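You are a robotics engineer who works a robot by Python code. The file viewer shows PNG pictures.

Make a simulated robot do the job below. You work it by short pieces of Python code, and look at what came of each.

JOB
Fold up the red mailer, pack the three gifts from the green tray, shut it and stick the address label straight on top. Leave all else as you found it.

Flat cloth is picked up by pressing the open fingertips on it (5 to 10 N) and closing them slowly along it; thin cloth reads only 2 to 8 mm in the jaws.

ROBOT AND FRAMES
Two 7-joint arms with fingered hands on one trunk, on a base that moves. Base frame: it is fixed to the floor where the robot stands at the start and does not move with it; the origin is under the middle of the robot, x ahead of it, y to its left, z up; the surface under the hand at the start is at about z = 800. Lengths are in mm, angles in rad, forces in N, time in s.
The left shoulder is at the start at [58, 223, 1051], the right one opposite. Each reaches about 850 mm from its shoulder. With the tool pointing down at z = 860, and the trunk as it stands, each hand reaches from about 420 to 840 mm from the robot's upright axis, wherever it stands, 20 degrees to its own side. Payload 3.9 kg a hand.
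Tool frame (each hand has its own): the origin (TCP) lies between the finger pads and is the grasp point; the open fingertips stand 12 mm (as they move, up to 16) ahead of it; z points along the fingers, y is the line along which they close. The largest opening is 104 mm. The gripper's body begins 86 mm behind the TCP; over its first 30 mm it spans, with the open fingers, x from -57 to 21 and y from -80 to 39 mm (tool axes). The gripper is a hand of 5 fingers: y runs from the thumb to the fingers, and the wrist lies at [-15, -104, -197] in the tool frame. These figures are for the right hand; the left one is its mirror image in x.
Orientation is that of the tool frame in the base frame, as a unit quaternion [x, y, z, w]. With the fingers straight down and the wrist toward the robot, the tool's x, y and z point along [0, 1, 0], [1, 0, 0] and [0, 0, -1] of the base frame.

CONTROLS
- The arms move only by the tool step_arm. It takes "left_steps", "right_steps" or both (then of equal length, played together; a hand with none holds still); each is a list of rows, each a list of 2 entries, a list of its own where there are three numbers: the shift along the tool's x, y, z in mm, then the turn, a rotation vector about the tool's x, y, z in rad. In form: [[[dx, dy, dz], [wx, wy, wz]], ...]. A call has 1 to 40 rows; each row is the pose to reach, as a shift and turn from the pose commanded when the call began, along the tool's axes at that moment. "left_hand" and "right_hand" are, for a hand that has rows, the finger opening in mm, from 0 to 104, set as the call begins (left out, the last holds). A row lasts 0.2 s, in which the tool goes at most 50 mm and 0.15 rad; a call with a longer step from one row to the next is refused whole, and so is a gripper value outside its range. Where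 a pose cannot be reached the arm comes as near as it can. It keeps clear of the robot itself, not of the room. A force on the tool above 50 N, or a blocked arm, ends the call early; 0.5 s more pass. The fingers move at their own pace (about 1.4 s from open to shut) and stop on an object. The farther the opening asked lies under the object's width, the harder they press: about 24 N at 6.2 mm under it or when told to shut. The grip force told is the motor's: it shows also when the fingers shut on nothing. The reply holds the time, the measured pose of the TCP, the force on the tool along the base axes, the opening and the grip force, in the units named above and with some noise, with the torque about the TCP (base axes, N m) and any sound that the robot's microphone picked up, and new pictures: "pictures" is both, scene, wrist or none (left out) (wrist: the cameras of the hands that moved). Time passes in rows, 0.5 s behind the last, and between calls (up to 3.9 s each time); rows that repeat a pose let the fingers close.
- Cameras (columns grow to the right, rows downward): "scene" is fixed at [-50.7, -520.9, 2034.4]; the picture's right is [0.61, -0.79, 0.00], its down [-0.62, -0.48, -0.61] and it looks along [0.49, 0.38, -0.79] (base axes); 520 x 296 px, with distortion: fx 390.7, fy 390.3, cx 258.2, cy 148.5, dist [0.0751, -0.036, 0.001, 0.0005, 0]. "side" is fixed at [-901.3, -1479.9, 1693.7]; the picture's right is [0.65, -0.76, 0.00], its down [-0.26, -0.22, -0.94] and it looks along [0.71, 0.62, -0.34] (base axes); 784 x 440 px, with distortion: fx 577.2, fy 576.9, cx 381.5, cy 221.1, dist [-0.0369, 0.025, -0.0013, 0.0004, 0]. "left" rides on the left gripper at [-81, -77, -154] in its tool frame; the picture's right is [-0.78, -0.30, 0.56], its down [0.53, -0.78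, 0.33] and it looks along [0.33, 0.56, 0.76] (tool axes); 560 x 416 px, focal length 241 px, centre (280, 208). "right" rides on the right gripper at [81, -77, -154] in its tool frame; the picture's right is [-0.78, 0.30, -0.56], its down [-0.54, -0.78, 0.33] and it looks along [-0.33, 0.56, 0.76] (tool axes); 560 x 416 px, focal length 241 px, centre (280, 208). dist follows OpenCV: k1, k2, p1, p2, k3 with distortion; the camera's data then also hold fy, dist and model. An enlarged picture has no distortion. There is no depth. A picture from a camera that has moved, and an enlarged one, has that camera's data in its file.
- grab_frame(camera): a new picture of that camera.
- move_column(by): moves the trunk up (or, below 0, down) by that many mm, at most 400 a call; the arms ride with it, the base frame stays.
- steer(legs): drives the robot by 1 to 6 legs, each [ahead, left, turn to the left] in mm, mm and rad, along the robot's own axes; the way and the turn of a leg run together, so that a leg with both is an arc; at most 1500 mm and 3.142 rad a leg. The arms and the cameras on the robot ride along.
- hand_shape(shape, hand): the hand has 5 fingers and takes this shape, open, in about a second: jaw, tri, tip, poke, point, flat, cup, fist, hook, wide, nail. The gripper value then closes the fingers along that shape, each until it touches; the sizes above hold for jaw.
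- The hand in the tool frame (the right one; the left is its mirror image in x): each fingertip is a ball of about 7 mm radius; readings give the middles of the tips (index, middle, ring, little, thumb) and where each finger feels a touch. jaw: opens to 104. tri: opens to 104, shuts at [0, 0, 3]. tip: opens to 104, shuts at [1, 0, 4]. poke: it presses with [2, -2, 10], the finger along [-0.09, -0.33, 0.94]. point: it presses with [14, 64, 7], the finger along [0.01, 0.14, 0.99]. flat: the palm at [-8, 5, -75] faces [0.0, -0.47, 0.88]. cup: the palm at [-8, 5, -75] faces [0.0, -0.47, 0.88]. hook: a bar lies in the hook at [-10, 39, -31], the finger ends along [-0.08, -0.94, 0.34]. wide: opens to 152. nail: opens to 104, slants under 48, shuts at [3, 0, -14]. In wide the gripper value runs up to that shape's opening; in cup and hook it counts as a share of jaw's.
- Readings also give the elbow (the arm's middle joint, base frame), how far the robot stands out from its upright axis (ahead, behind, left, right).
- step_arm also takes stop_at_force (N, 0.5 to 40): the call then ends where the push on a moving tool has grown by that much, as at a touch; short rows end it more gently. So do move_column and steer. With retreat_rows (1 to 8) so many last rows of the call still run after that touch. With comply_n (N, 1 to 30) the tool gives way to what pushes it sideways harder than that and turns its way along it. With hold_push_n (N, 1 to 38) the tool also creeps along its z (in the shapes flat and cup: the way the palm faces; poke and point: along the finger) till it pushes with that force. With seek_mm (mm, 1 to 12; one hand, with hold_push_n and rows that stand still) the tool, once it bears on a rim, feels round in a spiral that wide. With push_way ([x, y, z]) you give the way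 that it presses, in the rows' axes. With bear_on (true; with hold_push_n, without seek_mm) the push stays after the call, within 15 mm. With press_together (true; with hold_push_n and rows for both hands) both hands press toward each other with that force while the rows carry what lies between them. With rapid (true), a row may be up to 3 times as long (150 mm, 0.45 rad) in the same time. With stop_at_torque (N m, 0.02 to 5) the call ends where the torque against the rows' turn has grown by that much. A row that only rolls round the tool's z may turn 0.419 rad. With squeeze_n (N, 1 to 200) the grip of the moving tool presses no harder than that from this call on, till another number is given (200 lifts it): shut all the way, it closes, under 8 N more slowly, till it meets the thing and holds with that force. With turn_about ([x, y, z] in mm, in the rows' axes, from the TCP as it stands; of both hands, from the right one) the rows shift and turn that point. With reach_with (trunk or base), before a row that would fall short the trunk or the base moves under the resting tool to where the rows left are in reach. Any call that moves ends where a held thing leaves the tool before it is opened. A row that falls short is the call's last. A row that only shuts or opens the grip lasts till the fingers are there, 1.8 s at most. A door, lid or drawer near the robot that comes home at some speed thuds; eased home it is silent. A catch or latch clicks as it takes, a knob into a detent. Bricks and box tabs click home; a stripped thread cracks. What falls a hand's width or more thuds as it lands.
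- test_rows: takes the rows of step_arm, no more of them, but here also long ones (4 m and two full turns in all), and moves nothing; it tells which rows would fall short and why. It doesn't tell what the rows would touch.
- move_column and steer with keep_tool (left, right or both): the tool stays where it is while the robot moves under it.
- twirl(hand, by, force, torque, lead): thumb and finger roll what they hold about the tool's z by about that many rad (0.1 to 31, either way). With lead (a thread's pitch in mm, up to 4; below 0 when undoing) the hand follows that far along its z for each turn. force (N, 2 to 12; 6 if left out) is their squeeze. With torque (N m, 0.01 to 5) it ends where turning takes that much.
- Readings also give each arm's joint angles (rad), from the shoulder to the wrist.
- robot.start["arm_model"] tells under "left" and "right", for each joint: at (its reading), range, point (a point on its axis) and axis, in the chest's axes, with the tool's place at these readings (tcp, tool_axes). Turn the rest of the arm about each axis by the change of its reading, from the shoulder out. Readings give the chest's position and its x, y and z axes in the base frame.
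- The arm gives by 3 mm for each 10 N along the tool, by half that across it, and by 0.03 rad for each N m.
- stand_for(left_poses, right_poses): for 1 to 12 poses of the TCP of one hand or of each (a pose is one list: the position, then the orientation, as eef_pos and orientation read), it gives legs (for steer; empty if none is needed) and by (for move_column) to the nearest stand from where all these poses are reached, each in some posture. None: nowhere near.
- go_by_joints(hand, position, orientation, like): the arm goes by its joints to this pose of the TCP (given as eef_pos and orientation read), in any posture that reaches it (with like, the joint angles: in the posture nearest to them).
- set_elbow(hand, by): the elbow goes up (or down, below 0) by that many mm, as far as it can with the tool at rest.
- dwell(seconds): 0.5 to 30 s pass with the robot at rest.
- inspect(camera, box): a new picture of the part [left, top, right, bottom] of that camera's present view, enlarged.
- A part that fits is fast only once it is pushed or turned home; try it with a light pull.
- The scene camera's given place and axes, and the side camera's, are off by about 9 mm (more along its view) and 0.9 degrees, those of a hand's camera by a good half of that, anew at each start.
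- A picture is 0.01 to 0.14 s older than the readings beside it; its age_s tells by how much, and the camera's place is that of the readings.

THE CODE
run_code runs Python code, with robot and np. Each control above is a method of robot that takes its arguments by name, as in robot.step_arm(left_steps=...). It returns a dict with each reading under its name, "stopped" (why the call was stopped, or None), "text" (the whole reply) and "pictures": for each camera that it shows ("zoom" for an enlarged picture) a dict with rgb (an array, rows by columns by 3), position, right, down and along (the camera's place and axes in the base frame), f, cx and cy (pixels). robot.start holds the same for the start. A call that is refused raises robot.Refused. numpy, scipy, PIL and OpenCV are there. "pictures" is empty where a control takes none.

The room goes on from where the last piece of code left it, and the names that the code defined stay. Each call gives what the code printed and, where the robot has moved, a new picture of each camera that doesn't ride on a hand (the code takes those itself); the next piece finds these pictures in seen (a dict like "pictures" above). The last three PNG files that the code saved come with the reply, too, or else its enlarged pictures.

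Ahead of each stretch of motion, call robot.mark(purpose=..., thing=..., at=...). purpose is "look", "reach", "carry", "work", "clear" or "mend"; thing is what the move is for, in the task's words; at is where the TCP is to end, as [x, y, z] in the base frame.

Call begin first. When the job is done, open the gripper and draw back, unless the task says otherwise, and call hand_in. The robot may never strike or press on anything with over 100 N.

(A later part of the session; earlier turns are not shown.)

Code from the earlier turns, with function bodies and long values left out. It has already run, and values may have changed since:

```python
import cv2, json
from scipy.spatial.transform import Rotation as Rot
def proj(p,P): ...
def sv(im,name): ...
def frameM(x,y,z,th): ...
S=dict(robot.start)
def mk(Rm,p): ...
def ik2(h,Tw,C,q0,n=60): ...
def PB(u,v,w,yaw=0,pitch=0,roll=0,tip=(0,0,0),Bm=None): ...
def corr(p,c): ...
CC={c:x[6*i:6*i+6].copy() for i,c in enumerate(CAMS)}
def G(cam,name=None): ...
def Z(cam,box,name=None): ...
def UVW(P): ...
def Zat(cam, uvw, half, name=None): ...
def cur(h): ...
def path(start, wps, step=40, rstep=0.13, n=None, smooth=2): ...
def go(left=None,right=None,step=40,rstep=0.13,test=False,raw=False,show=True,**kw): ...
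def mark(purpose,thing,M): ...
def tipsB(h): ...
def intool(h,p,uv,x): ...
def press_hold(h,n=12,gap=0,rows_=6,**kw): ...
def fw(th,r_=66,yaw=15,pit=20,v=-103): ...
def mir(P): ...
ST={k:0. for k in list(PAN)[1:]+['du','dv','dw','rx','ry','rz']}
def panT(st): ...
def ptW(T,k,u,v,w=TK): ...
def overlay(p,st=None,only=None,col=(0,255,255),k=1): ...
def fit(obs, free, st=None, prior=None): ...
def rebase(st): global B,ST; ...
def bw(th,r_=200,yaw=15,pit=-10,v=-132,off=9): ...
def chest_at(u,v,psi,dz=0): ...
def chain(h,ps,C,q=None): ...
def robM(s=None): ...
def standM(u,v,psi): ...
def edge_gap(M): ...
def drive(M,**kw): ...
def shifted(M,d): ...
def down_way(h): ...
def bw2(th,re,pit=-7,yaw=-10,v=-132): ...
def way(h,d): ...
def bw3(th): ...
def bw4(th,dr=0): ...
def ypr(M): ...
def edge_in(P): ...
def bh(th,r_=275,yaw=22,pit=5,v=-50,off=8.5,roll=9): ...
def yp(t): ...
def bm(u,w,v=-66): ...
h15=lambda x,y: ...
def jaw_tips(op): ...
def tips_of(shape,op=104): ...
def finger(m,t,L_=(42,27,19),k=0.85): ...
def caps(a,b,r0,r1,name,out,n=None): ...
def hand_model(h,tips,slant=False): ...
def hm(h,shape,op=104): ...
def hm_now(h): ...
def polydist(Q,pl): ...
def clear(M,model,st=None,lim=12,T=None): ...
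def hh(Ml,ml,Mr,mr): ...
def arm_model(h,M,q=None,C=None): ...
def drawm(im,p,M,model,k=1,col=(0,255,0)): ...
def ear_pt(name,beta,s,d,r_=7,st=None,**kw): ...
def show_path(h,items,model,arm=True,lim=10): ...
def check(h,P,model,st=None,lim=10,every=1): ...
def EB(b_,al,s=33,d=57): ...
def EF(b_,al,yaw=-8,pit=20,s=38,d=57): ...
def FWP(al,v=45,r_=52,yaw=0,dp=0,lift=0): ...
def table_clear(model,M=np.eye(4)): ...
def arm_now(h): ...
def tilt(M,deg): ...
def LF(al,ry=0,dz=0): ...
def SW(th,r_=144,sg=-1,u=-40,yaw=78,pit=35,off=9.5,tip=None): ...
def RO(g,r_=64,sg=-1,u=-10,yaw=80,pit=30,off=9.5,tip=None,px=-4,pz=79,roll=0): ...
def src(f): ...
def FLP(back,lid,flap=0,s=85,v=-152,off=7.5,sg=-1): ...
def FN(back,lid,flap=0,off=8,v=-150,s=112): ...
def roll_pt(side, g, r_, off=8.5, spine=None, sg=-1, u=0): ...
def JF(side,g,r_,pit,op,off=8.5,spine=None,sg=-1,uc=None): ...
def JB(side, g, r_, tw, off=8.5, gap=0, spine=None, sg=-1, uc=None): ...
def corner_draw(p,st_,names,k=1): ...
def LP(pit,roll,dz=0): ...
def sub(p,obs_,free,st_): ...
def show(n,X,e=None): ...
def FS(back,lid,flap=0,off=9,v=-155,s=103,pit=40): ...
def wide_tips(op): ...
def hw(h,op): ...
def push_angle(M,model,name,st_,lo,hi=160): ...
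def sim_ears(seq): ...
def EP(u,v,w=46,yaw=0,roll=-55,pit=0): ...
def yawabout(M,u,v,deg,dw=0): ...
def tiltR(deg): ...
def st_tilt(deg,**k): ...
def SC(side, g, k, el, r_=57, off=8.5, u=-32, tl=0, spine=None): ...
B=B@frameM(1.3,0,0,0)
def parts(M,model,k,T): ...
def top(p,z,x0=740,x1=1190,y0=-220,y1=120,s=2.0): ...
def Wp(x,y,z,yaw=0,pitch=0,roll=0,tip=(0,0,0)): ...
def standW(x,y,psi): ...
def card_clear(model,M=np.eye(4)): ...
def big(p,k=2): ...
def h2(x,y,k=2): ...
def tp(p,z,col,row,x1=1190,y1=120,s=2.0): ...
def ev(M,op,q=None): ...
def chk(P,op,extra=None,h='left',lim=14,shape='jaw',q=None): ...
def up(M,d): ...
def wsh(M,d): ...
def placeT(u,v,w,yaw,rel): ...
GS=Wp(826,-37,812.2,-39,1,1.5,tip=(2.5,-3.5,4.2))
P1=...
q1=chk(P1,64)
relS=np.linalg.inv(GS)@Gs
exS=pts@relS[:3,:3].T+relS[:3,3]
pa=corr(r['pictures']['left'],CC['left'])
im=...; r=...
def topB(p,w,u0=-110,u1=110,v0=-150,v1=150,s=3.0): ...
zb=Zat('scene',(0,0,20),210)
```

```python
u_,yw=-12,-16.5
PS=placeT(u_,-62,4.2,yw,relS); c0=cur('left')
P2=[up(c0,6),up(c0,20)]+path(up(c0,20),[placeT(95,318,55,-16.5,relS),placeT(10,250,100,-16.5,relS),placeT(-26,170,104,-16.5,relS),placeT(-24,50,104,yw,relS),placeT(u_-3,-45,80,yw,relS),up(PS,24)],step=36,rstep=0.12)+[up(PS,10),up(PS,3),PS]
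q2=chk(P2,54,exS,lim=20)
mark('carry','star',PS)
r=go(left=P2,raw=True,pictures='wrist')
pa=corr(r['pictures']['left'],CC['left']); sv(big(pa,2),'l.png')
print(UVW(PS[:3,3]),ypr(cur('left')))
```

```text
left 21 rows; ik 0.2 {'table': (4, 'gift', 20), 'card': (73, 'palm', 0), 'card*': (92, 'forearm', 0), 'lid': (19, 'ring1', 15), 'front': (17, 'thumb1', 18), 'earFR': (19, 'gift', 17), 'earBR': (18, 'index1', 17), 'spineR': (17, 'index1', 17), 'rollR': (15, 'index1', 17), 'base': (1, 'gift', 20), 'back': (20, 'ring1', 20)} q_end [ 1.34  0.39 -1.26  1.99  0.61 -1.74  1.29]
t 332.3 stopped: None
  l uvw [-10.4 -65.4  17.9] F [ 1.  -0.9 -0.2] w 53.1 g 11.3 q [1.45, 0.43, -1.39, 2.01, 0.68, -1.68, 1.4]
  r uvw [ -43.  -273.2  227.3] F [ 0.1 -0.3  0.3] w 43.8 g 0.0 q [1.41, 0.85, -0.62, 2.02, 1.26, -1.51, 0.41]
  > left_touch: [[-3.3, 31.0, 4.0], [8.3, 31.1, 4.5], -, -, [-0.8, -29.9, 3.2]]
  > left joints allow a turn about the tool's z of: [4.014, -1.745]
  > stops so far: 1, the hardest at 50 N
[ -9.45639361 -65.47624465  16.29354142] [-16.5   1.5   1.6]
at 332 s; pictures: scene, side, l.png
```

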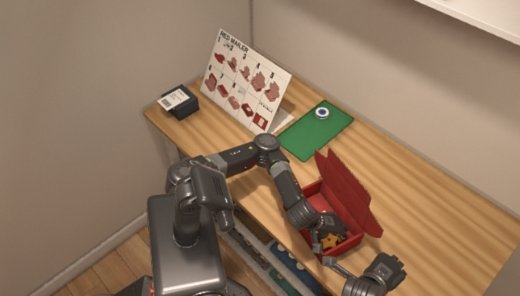

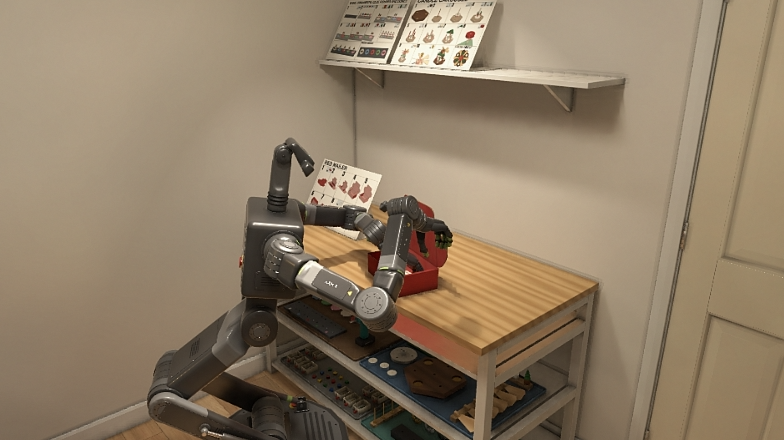

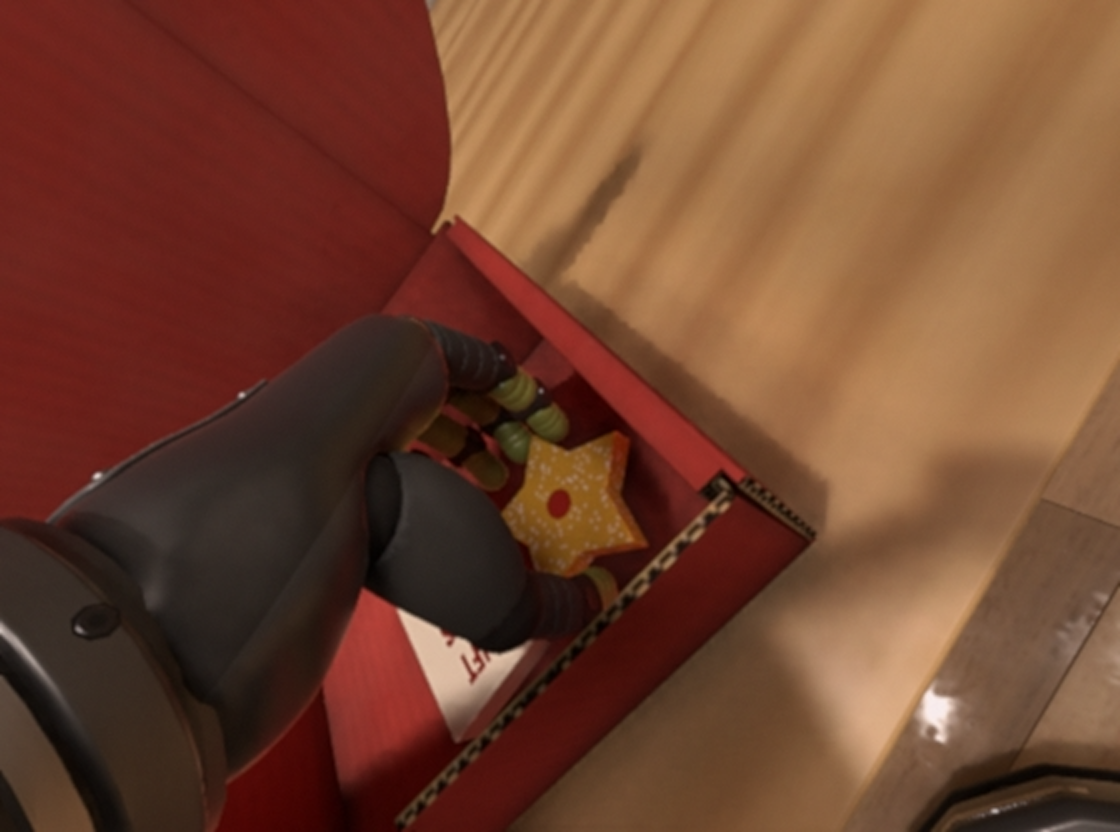

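```python
GR=Wp(1042.9,2,813.6,-3,2,10,tip=(3,0,4))
print('tips',[(GR[:3,:3]@np.array([-t[0],t[1],t[2]])+GR[:3,3]).round(1).tolist() for t in jaw_tips(56)],UVW(GR[:3,3]),ypr(GR))
print('tips open',[(GR[:3,:3]@np.array([-t[0],t[1],t[2]])+GR[:3,3]).round(1).tolist() for t in jaw_tips(74)])
c0=cur('left')
P1=[up(c0,-2.2),up(c0,-1),up(c0,16)]+path(up(c0,16),[shifted(c0,(-3,12,62)),PB(-22,20,104,-18,5,3),PB(-24,170,106,-12,5,5),PB(40,262,92,0,4,8),Wp(930,-30,870,-5,6,10),up(GR,32)@mk(Rot.from_euler('x',-3,degrees=True).as_matrix(),[0,0,0])],step=38,rstep=0.12)+[up(GR,14),up(GR,5),GR]
q1=chk(P1,74,lim=20); print([ypr(M).tolist() for M in P1[-5:]])
go(left=P1,raw=True,test=True)
Gr=frameM(1042.9,2,804.3,np.radians(-3)); relR=np.linalg.inv(GR)@Gr
pts=np.array([[28*np.cos(a),28*np.sin(a),c] for a in np.radians(np.arange(0,360,30)) for c in(0,14)]); exR=pts@relR[:3,:3].T+relR[:3,3]
for u_,v_,yw in((-10,66,0),(-10,66,-15),(-10,66,-30),(-10,66,-45),(-15,64,-25)):
    PR=placeT(u_,v_,3.6,yw,relR); print(u_,v_,yw)
    chk([up(PR,90),up(PR,60),up(PR,30),PR],72,exR,q=q1,lim=20)
```

```text
tips [[1077.3, -9.0, 813.8], [1078.2, 7.8, 816.2], [1079.9, 23.3, 823.0], [1079.3, 35.4, 841.1], [1006.8, 0.9, 813.4]] [314.12696459 437.93262623  16.41588681] [19.6  2.  10. ]
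tips open [[1086.3, -9.5, 814.2], [1087.2, 7.3, 816.5], [1088.9, 23.0, 823.4], [1087.4, 34.9, 842.6], [997.8, 1.4, 813.2]]
left 27 rows; ik 0.3 {'base': (1, 'thumb3', 0), 'front': (10, 'thumb2', 3), 'back': (17, 'ring2', 0), 'earBR': (17, 'index1', 0), 'spineR': (16, 'index1', 2), 'rollR': (14, 'index1', 0), 'table': (4, 'thumb3', 0), 'card': (46, 'wrist', 23), 'card*': (35, 'forearm', 25), 'lid': (19, 'ring1', 2), 'earFL': (19, 'thumb3', 8), 'sideL': (17, 'thumb3', 8), 'spineL': (14, 'thumb3', 8), 'rollL': (15, 'thumb3', 8), 'flapL': (11, 'cam', 17)} q_end [ 1.55  0.72 -1.17  0.51  0.85 -1.    0.4 ]
[[19.2, 5.2, 10.0], [19.6, 5.0, 10.0], [19.6, 2.0, 10.0], [19.6, 2.0, 10.0], [19.6, 2.0, 10.0]]
test: every row is in reach
left fingertips at the last pose, as now bent (base frame): [[1077.0, -10.0, 809.0], [1078.0, 7.0, 812.0], [1073.0, 24.0, 819.0], [1075.0, 36.0, 833.0], [1008.0, 0.0, 809.0]]
-10 66 0
left 4 rows; ik 0.1 {'lid': (17, 'middle1', 0), 'card': (327, 'little3', 3), 'card*': (149, 'elbow', 3), 'front': (10, 'thumb2', 2), 'spineL': (7, 'little3', 2), 'rollL': (5, 'little3', 2), 'earBL': (8, 'little3', 2), 'sideL': (11, 'little3', 2), 'base': (1, 'gift', 3), 'table': (4, 'gift', 3)} q_end [ 1.56  0.66 -1.53  2.19  0.76 -1.85  1.61]
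-10 66 -15
left 4 rows; ik 0.1 {'lid': (15, 'ring1', 0), 'card': (339, 'little3', 3), 'card*': (134, 'elbow', 3), 'front': (10, 'thumb2', 2), 'rollL': (17, 'little3', 2), 'spineL': (19, 'little3', 2), 'base': (1, 'gift', 3), 'back': (20, 'ring2', 3), 'table': (4, 'gift', 3)} q_end [ 1.38  0.74 -1.34  2.25  0.65 -1.75  1.27]
-10 66 -30
left 4 rows; ik 0.1 {'lid': (16, 'little2', 0), 'card': (339, 'gift', 3), 'card*': (140, 'elbow', 3), 'front': (10, 'thumb1', 3), 'rollL': (19, 'gift', 1), 'base': (1, 'gift', 3), 'table': (4, 'gift', 3)} q_end [ 1.36  0.85 -1.31  2.29  0.69 -1.53  1.02]
-10 66 -45
left 4 rows; ik 0.1 {'lid': (17, 'little2', 0), 'card': (322, 'wrist', 3), 'card*': (151, 'elbow', 3), 'earFL': (13, 'thumb3', 1), 'sideL': (16, 'thumb3', 1), 'spineL': (12, 'thumb3', 1), 'rollL': (10, 'thumb3', 1), 'front': (13, 'thumb1', 3), 'base': (1, 'gift', 3), 'table': (4, 'gift', 3)} q_end [ 1.33  0.94 -1.26  2.28  0.79 -1.3   0.73]
-15 64 -25
left 4 rows; ik 0.1 {'card': (342, 'gift', 3), 'card*': (136, 'elbow', 3), 'front': (5, 'thumb1', 3), 'base': (1, 'gift', 3), 'table': (4, 'gift', 3)} q_end [ 1.37  0.8  -1.32  2.29  0.67 -1.62  1.12]
at 332 s; pictures: scene, side
```

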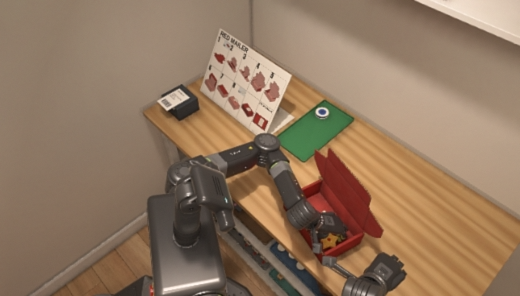

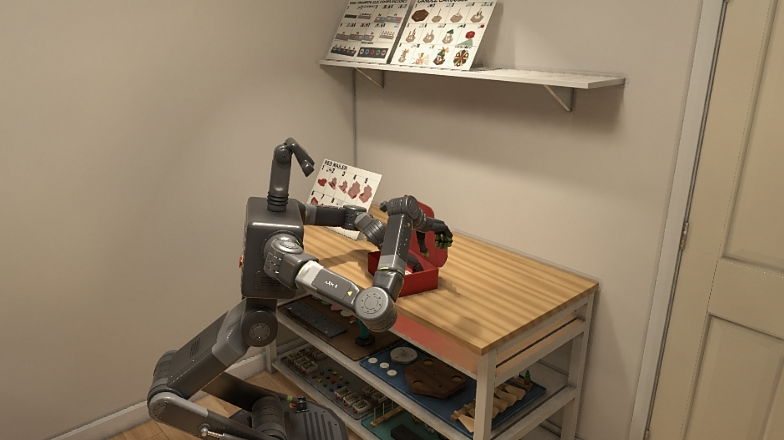

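```python
GR2=up(GR,2)
P1=[up(c0,-2.2),up(c0,-1),up(c0,16)]+path(up(c0,16),[shifted(c0,(-1,12,62)),PB(-20,20,108,-18,5,3),PB(-24,180,110,-12,5,5),PB(40,290,92,0,4,8),Wp(930,-22,870,-5,6,10),up(GR,32)@mk(Rot.from_euler('x',-3,degrees=True).as_matrix(),[0,0,0])],step=38,rstep=0.12)+[up(GR,14),up(GR,6),GR2]
q1=chk(P1,72,lim=30)
mark('reach','ribbon reel',GR)
r=go(left=P1,raw=True,left_hand=72,pictures='wrist')
print(cur('left')[:3,3].round(1),GR[:3,3].round(1),ypr(cur('left')),ypr(GR))
pa=corr(r['pictures']['left'],CC['left']); im=big(pa,2)
for a_ in np.radians(np.arange(0,360,30)):
    uv=proj(pa,np.array([1042.9+28*np.cos(a_),2+28*np.sin(a_),818]))*2+.5; cv2.circle(im,(int(uv[0]),int(uv[1])),2,(0,255,255),-1)
sv(im,'l.png')
```

```text
left 27 rows; ik 0.3 {'base': (1, 'thumb3', 0), 'front': (11, 'thumb2', 3), 'back': (18, 'ring2', 0), 'lid': (17, 'ring1', 4), 'earBR': (18, 'index1', 0), 'sideR': (21, 'index1', 0), 'spineR': (16, 'index1', 2), 'rollR': (14, 'index1', 0), 'table': (4, 'thumb3', 0), 'card': (46, 'wrist', 23), 'card*': (35, 'forearm', 25), 'earFL': (22, 'thumb3', 8), 'sideL': (20, 'thumb3', 8), 'spineL': (17, 'thumb3', 8), 'rollL': (18, 'thumb3', 8), 'flapL': (22, 'cam', 17)} q_end [ 1.55  0.72 -1.16  0.51  0.84 -1.01  0.4 ]
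t 338.2 stopped: None
  l uvw [315.1 438.7  15.9] F [0.2 0.2 3.9] w 73.1 g 0.1 q [1.56, 0.72, -1.18, 0.51, 0.86, -1.01, 0.4]
  r uvw [ -41.5 -272.9  227.4] F [ 0.3 -0.1  0.5] w 43.8 g 0.1 q [1.41, 0.85, -0.62, 2.02, 1.26, -1.51, 0.41]
  > left_touch: [-, -, -, -, [-3.4, -50.0, 11.1]]
  > left joints allow a turn about the tool's z of: [0.349, -0.349]
  > stops so far: 1, the hardest at 50 N
[1043.8   -1.3  816.5] [1042.6   -1.6  817. ] [19.4  1.5 10.3] [19.6  2.  10. ]
at 338 s; pictures: scene, side, l.png
```

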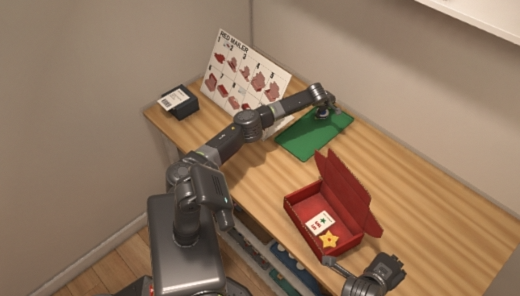

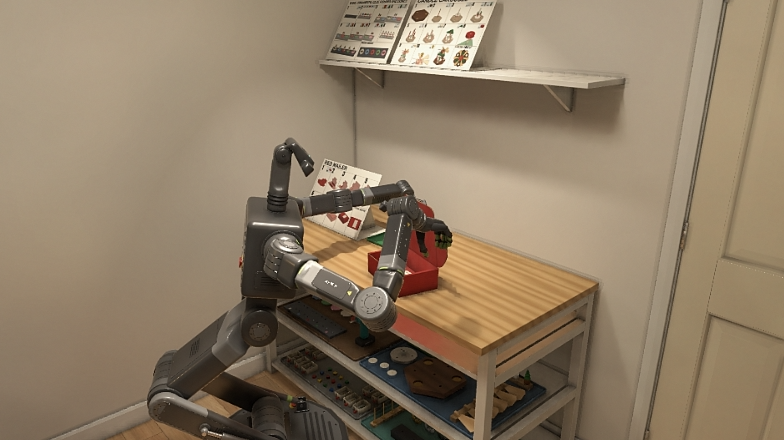

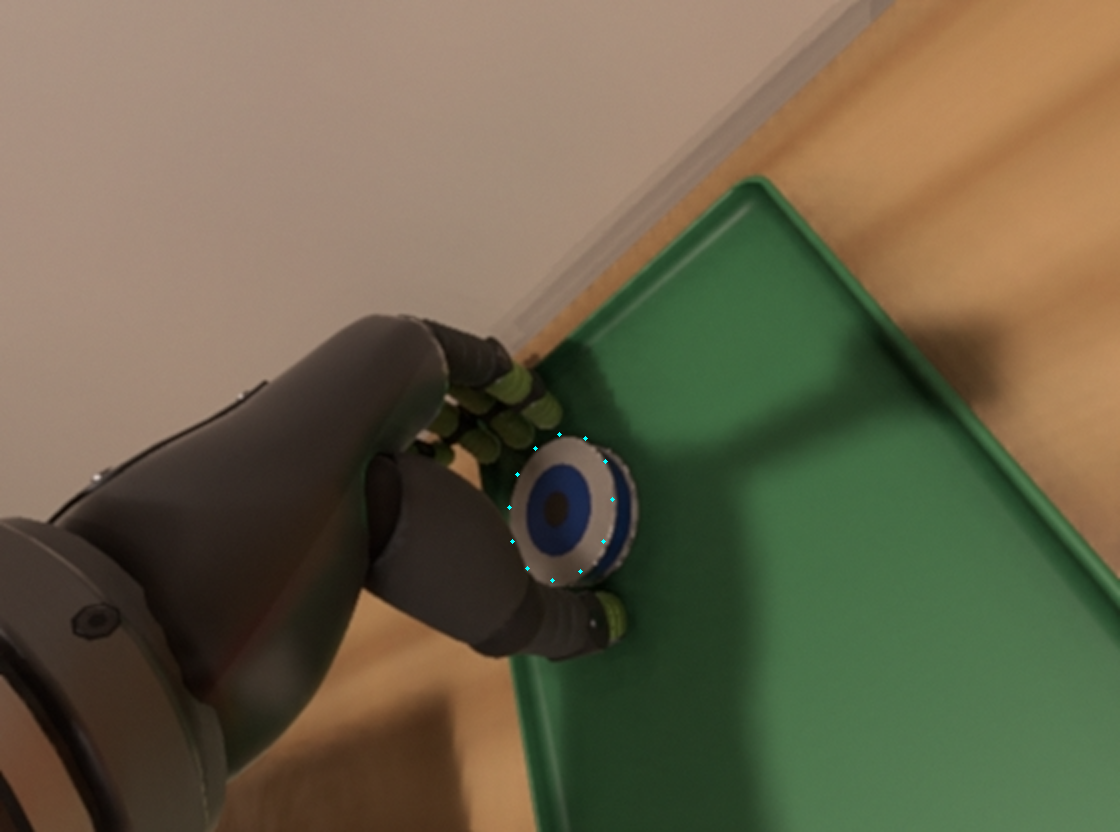

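```python
c0=cur('left')
r=go(left=[up(wsh(c0,(-2,0,0)),2)],raw=True,left_hand=0)
print(S['left_fingertips'])
c0=cur('left'); Gr=frameM(c0[0,3]+0.3,c0[1,3]+3.4,804.5,np.radians(-3)); relR=np.linalg.inv(c0)@Gr; exR=pts@relR[:3,:3].T+relR[:3,3]
PR=placeT(-6,67,4,-22,relR)
P2=[up(c0,6),up(wsh(c0,(-3,0,0)),20)]+path(up(wsh(c0,(-3,0,0)),20),[placeT(245,395,50,18,relR),placeT(60,300,85,2,relR),placeT(-15,200,102,-14,relR),placeT(-16,100,102,-22,relR),placeT(-8,69,70,-22,relR),up(PR,24)],step=36,rstep=0.12)+[up(PR,10),up(PR,3),PR]
q2=chk(P2,56,exR,lim=25)
```

```text
t 338.9 stopped: None
  l uvw [314.1 436.9  15.9] F [-0.   0.1  1.3] w 60.2 g 0.1 q [1.55, 0.74, -1.18, 0.55, 0.85, -1.03, 0.42]
  r uvw [ -41.2 -272.3  227.9] F [ 0.3 -0.1  0.5] w 43.8 g 0.0 q [1.41, 0.85, -0.61, 2.02, 1.26, -1.51, 0.41]
  > left_touch: [-, -, -, -, [-2.9, -46.4, 10.8]]
  > left joints allow a turn about the tool's z of: [0.349, -0.524]
  > stops so far: 1, the hardest at 50 N
[[-6.0, 35.3, 4.3], [10.1, 35.1, 3.8], [27.4, 34.9, 0.1], [42.0, 35.2, -9.7], [-0.2, -40.7, 3.5]]
left 24 rows; ik 0.2 {'table': (4, 'gift', 23), 'card': (51, 'wrist', 2), 'card*': (37, 'forearm', 0), 'flapL': (23, 'index1', 13), 'sideL': (14, 'gift', 18), 'spineL': (10, 'gift', 18), 'rollL': (8, 'gift', 18), 'lid': (20, 'ring1', 19), 'front': (16, 'thumb1', 21), 'earFL': (17, 'gift', 18), 'earBL': (21, 'gift', 18), 'base': (1, 'gift', 23), 'back': (21, 'ring1', 22)} q_end [ 1.41  0.79 -1.36  2.25  0.69 -1.63  1.16]
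at 339 s; pictures: scene, side
```

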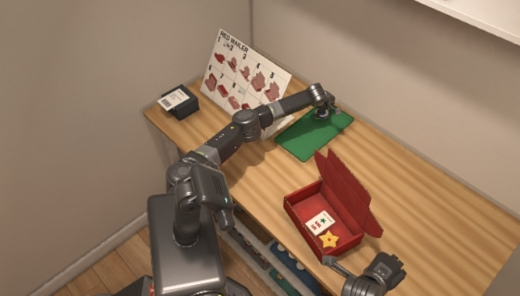

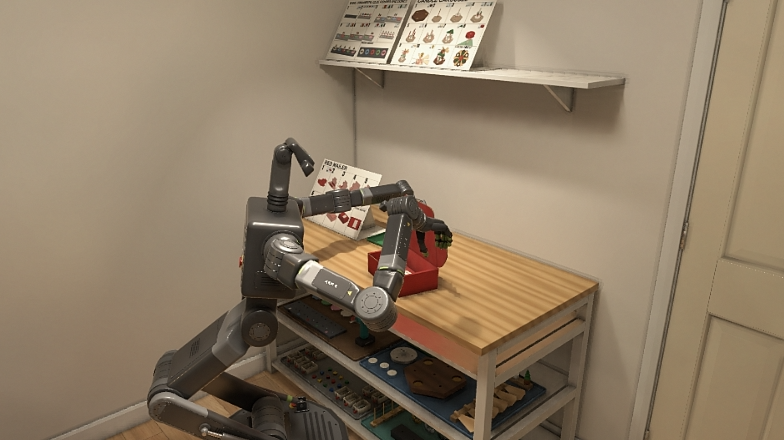

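```python
r=robot.grab_frame(camera='left'); print(r['text'][:900]); 
pa=corr(r['pictures']['left'],CC['left']); sv(big(pa,2),'l.png')
```

```text
taken
at 339 s; pictures: l.png
```

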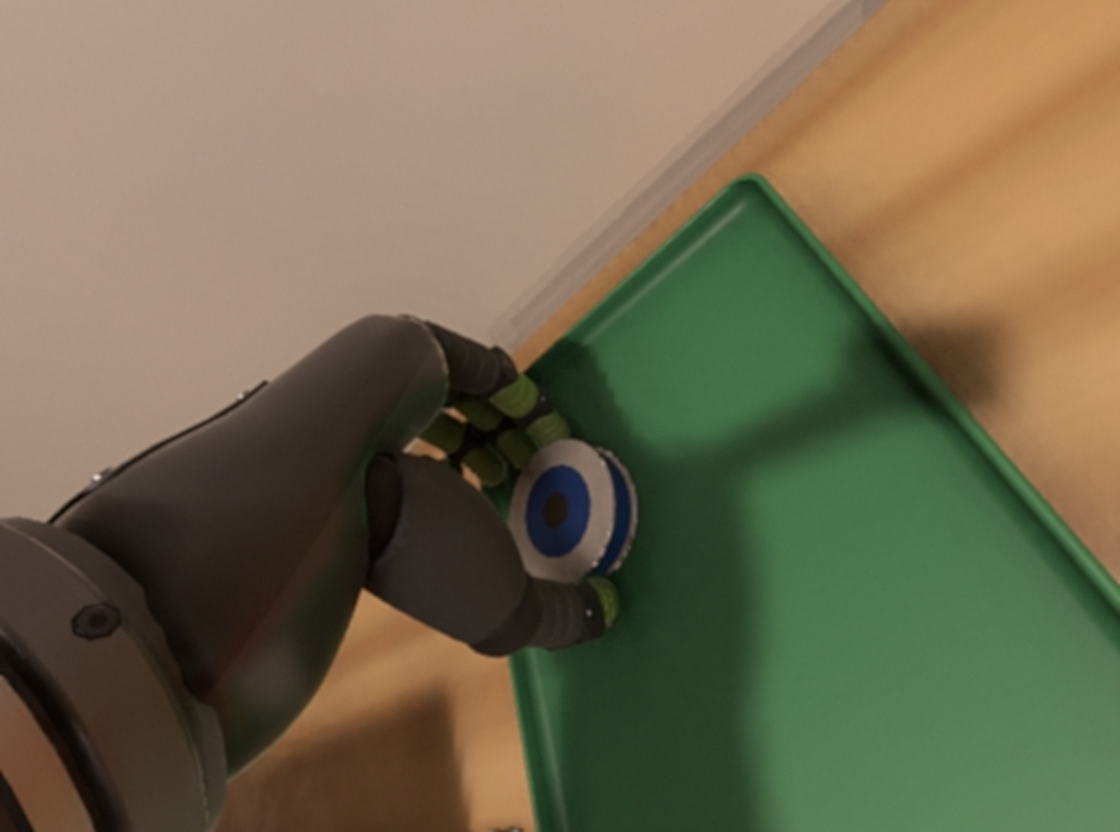

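```python
P2=[up(c0,1),up(c0,7),up(wsh(c0,(-3,0,0)),20)]+path(up(wsh(c0,(-3,0,0)),20),[placeT(245,395,50,18,relR),placeT(60,300,85,2,relR),placeT(-15,200,102,-14,relR),placeT(-16,88,104,-22,relR),placeT(-8,67,72,-22,relR),up(PR,24)],step=36,rstep=0.12)+[up(PR,10),up(PR,3),up(PR,-0.5)]
q2=chk(P2,56,exR,lim=18)
mark('carry','ribbon reel',PR)
r=go(left=P2,raw=True,pictures='wrist')
pa=corr(r['pictures']['left'],CC['left']); sv(big(pa,2),'l.png')
print(UVW(PR[:3,3]),ypr(cur('left')))
```

```text
left 25 rows; ik 0.2 {'table': (4, 'gift', 24), 'card': (52, 'wrist', 2), 'card*': (37, 'forearm', 0), 'spineL': (14, 'gift', 19), 'rollL': (13, 'gift', 19), 'base': (0, 'gift', 24), 'front': (16, 'thumb1', 22)} q_end [ 1.41  0.79 -1.36  2.25  0.69 -1.63  1.16]
t 344.6 stopped: None
  l uvw [-7.8 63.7 15.4] F [-0.7 -0.1 -0.6] w 46.4 g 11.4 q [1.41, 0.8, -1.35, 2.27, 0.68, -1.64, 1.17]
  r uvw [ -41.3 -273.2  227.7] F [-1.   0.1  0.4] w 43.8 g 0.1 q [1.41, 0.85, -0.61, 2.02, 1.26, -1.51, 0.41]
  > left_touch: [[-5.9, 24.8, 4.7], [9.9, 24.2, 4.3], -, -, [-0.5, -30.1, 3.1]]
  > left joints allow a turn about the tool's z of: [4.189, -1.571]
  > stops so far: 1, the hardest at 50 N
[-7.3905873  63.88290729 16.        ] [-22.1   1.6  10.3]
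at 345 s; pictures: scene, side, l.png
```

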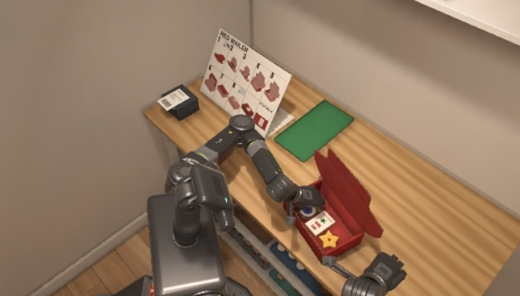

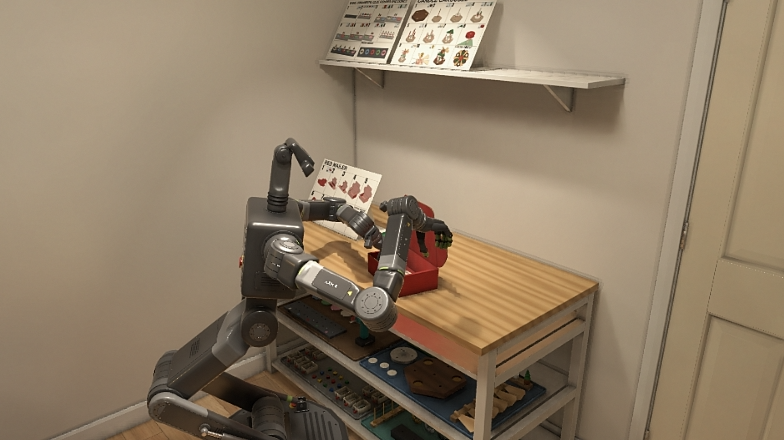

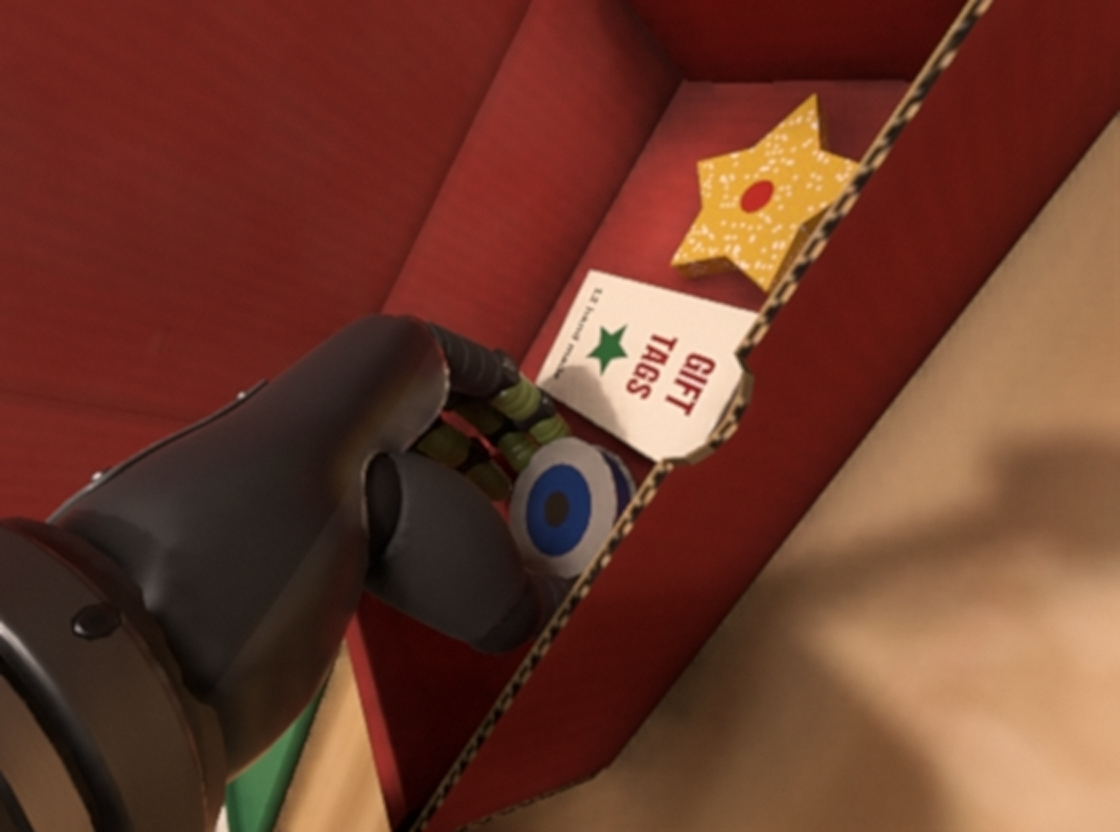

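```python
zc=Z('side',[300,150,390,215]); sv(big(zc,2),'a.png')
zc2=Z('scene',[195,60,295,135]); sv(big(zc2,2),'b.png')
zl1=Z('scene',[145,75,215,125]); sv(big(zl1,2),'c.png')
```

```text
at 345 s; pictures: a.png, b.png, c.png
```

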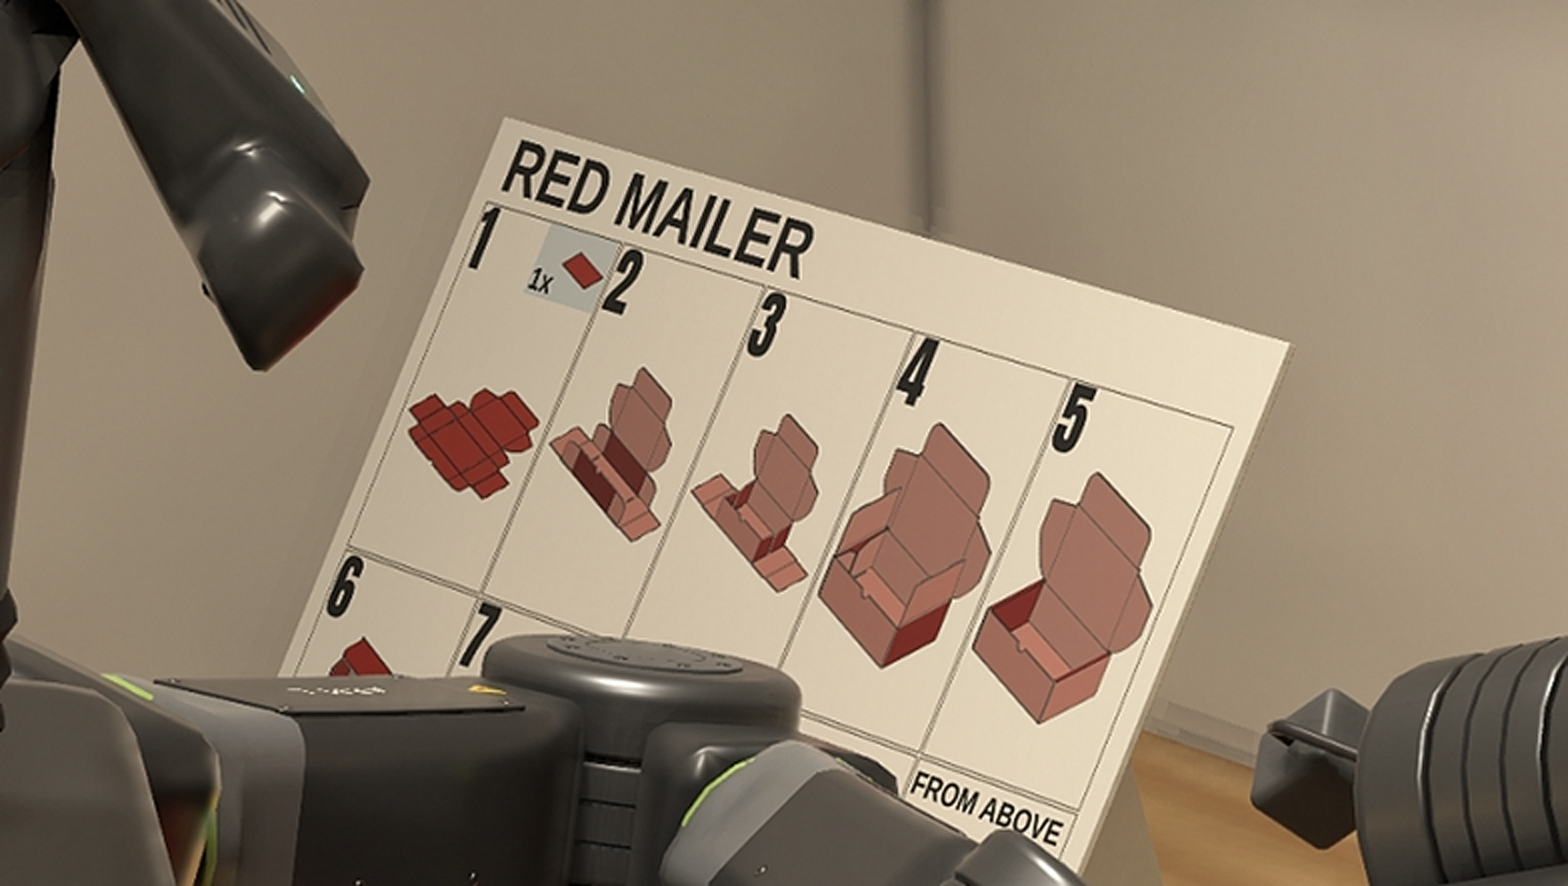

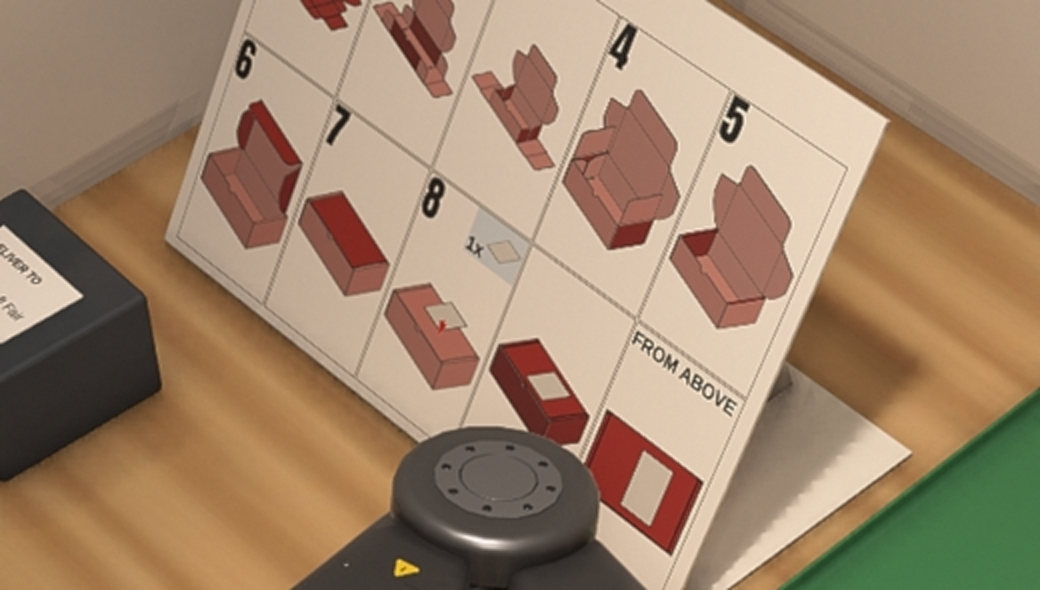

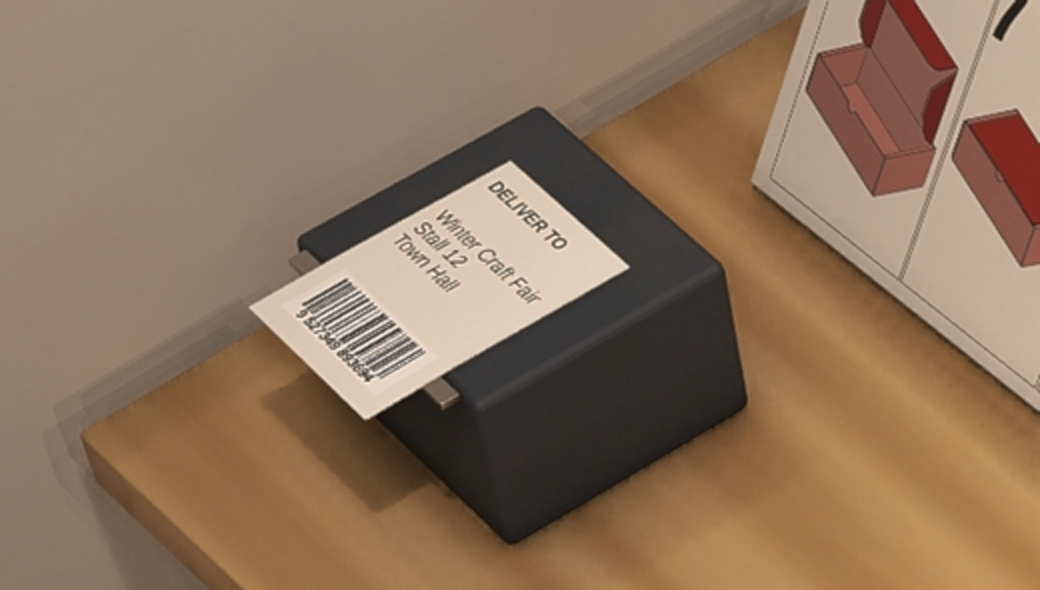

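```python
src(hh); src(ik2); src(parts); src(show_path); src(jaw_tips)
zb=Zat('side',(60,0,170),220); zb2=Zat('scene',(60,0,150),260); pr=G('right')
sv(overlay(zb,k=1,only=['lid','tuck','flapL','flapR','back']),'a.png'); sv(overlay(zb2,k=2,only=['lid','tuck','flapL','flapR','back','sideL','sideR']),'b.png'); sv(overlay(pr,k=2,only=['lid','tuck','flapL','flapR','back','sideR']),'c.png')
```

```text
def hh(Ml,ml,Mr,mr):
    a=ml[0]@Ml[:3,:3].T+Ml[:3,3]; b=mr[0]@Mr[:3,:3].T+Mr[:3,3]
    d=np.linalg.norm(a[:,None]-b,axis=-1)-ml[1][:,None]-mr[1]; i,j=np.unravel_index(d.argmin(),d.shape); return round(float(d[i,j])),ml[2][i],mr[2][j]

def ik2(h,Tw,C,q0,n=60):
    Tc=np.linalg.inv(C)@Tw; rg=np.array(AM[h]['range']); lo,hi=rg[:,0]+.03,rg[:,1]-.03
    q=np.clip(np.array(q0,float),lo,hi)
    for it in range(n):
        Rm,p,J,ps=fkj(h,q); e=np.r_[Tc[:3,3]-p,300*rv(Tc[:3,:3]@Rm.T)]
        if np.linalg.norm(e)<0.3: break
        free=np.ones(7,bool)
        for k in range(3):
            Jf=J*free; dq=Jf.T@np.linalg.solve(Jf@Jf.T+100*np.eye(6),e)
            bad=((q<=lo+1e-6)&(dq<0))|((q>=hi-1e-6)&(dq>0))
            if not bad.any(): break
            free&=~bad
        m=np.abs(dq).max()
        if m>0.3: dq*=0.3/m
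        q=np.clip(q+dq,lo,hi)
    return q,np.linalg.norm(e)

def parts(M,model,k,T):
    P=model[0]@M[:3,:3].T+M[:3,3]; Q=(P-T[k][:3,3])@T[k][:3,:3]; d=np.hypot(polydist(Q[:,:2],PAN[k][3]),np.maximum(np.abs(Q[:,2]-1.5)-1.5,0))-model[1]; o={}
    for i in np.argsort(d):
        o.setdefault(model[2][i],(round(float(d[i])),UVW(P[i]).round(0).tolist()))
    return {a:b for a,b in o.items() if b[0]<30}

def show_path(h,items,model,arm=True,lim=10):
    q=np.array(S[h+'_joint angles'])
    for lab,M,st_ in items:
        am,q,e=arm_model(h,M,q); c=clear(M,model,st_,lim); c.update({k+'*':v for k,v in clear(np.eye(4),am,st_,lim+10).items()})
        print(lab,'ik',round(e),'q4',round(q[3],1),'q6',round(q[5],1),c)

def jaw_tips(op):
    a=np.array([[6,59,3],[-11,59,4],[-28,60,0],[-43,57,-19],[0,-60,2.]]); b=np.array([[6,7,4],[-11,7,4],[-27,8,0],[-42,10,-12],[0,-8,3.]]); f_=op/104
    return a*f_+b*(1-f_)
at 345 s; pictures: a.png, b.png, c.png
```

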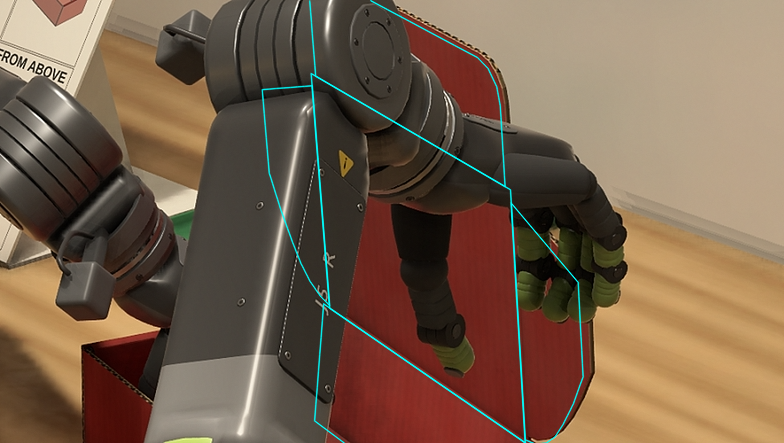

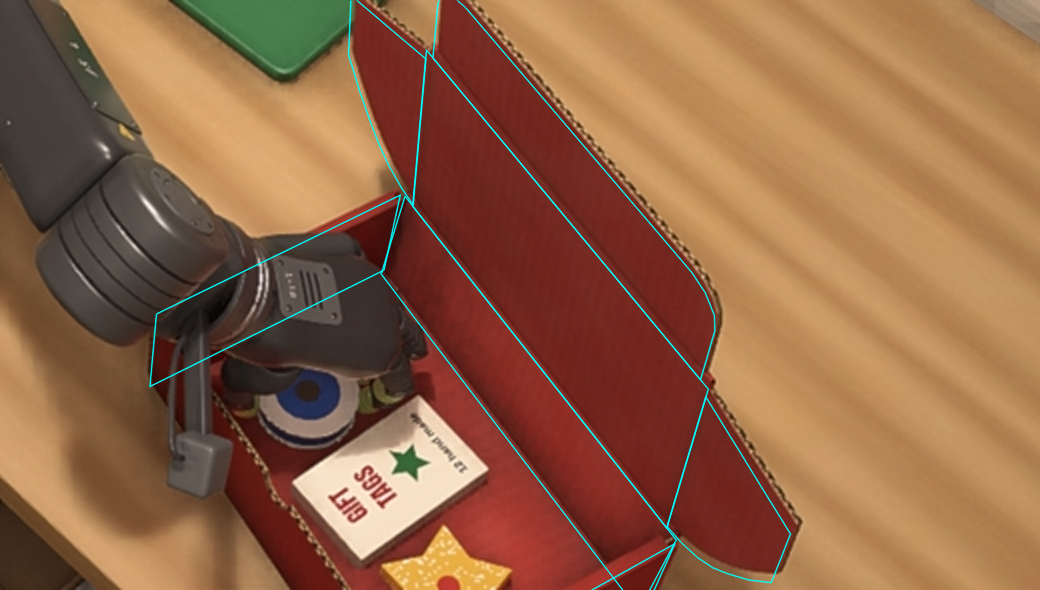

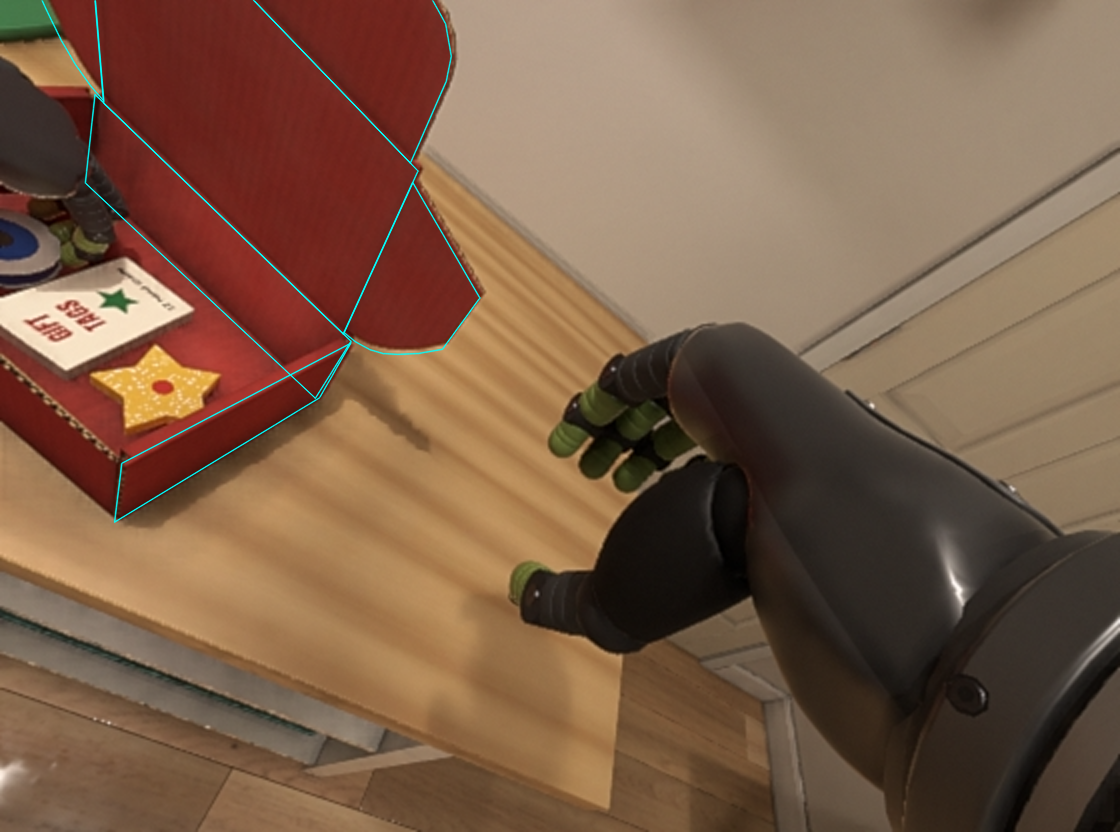

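```python
ST['lid']=8.8; ST['flapR']=0
def tk_state(phi,theta,d=52,back=86):
    # lid angle that puts the pinch point on the ray 'phi' (deg from upright) with the tuck at theta
    de=np.degrees(np.arctan2(d*np.sin(np.radians(theta)),150.2+d*np.cos(np.radians(theta))))
    return dict(ST,back=back,lid=phi-de+90-back,tuck=theta)
def tk_pose(st,pitch,d=52,v=-35,tip=(0,-0.5,3.5),off=1.5):
    P=UVW(ptW(panT(st),'tuck',301.7+d,v,off)); return PB(*P,0,pitch,0,tip=tip)
mL=hm_now('left'); ML=cur('left'); amL=arm_model('left',ML)[0]
q=np.array(S['right_joint angles'])
for v_ in(-35,-55):
  q=np.array(S['right_joint angles'])
  for phi,th,pit in [(4.8,0,15),(12,2,28),(18,8,40),(21,25,55),(22,45,68),(23,65,78),(24,85,86),(25,105,92)]:
    st=tk_state(phi,th); M=tk_pose(st,pit,v=v_); md=hm('right','jaw',2); am,q,e=arm_model('right',M,q)
    print(phi,th,pit,'lid',round(st['lid']-4),UVW(M[:3,3]).round(0),'ik',round(e),np.round(q,2),hh(ML,mL,M,md),hh(ML,mL,np.eye(4),am),hh(np.eye(4),amL,M,md)[0],{k:v for k,v in clear(M,md,st,15).items() if k!='tuck'},'L:',{k:v for k,v in clear(ML,mL,st,25).items() if k in('lid','tuck')})
```

```text
4.8 0 15 lid 5 [ 64. -35. 282.] ik 0 [ 1.8   0.07 -1.01  1.56  0.77 -1.71  0.95] (141, 'wrist', 'cam') (175, 'wrist', 'forearm') 155 {} L: {}
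12 2 28 lid 11 [ 38. -35. 278.] ik 0 [ 1.74  0.16 -1.07  1.86  0.58 -1.7   1.1 ] (99, 'wrist', 'cam') (141, 'wrist', 'forearm') 113 {} L: {}
18 8 40 lid 16 [ 17. -35. 271.] ik 0 [ 1.69  0.21 -1.16  2.07  0.35 -1.7   1.22] (65, 'wrist', 'cam') (115, 'wrist', 'forearm') 78 {} L: {}
21 25 55 lid 15 [  8. -35. 264.] ik 0 [ 1.63  0.26 -1.33  2.2  -0.02 -1.67  1.33] (27, 'wrist', 'cam') (89, 'wrist', 'forearm') 41 {} L: {}
22 45 68 lid 11 [  7. -35. 255.] ik 0 [ 1.57  0.29 -1.5   2.21 -0.38 -1.63  1.43] (-3, 'wrist', 'cam') (52, 'cam', 'forearm') 11 {} L: {}
23 65 78 lid 8 [  8. -35. 242.] ik 0 [ 1.52  0.3  -1.63  2.16 -0.68 -1.6   1.54] (-13, 'wrist', 'cam') (22, 'cam', 'forearm') 1 {} L: {}
24 85 86 lid 5 [ 12. -35. 226.] ik 0 [ 1.47  0.29 -1.72  2.07 -0.91 -1.6   1.64] (-20, 'cam', 'bracket') (11, 'cam', 'forearm') 14 {} L: {}
25 105 92 lid 5 [ 16. -35. 209.] ik 0 [ 1.44  0.28 -1.79  1.96 -1.07 -1.61  1.74] (-9, 'cam', 'flange') (22, 'cam', 'forearm') 37 {} L: {}
4.8 0 15 lid 5 [ 64. -55. 282.] ik 0 [ 1.78  0.12 -0.99  1.59  0.78 -1.71  0.93] (145, 'wrist', 'cam') (186, 'wrist', 'forearm') 159 {} L: {}
12 2 28 lid 11 [ 38. -55. 278.] ik 0 [ 1.72  0.21 -1.04  1.89  0.59 -1.69  1.07] (104, 'wrist', 'cam') (153, 'wrist', 'forearm') 118 {} L: {}
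18 8 40 lid 16 [ 17. -55. 271.] ik 0 [ 1.66  0.27 -1.13  2.1   0.36 -1.68  1.19] (71, 'wrist', 'cam') (128, 'wrist', 'forearm') 85 {} L: {}
21 25 55 lid 15 [  8. -55. 264.] ik 0 [ 1.59  0.32 -1.29  2.23 -0.02 -1.63  1.3 ] (35, 'wrist', 'cam') (101, 'cam', 'forearm') 49 {} L: {}
22 45 68 lid 11 [  7. -55. 255.] ik 0 [ 1.52  0.35 -1.45  2.25 -0.4  -1.57  1.4 ] (8, 'wrist', 'cam') (60, 'cam', 'forearm') 22 {} L: {}
23 65 78 lid 8 [  8. -55. 242.] ik 0 [ 1.46  0.37 -1.56  2.19 -0.7  -1.53  1.51] (0, 'wrist', 'cam') (33, 'cam', 'forearm') 14 {} L: {}
24 85 86 lid 5 [ 12. -55. 226.] ik 0 [ 1.41  0.37 -1.65  2.1  -0.95 -1.51  1.62] (-16, 'cam', 'bracket') (24, 'cam', 'forearm') 24 {} L: {}
25 105 92 lid 5 [ 16. -55. 209.] ik 0 [ 1.37  0.35 -1.71  1.99 -1.12 -1.52  1.73] (0, 'cam', 'bracket') (33, 'cam', 'forearm') 45 {} L: {}
at 345 s; pictures: none, as the robot has not moved
```

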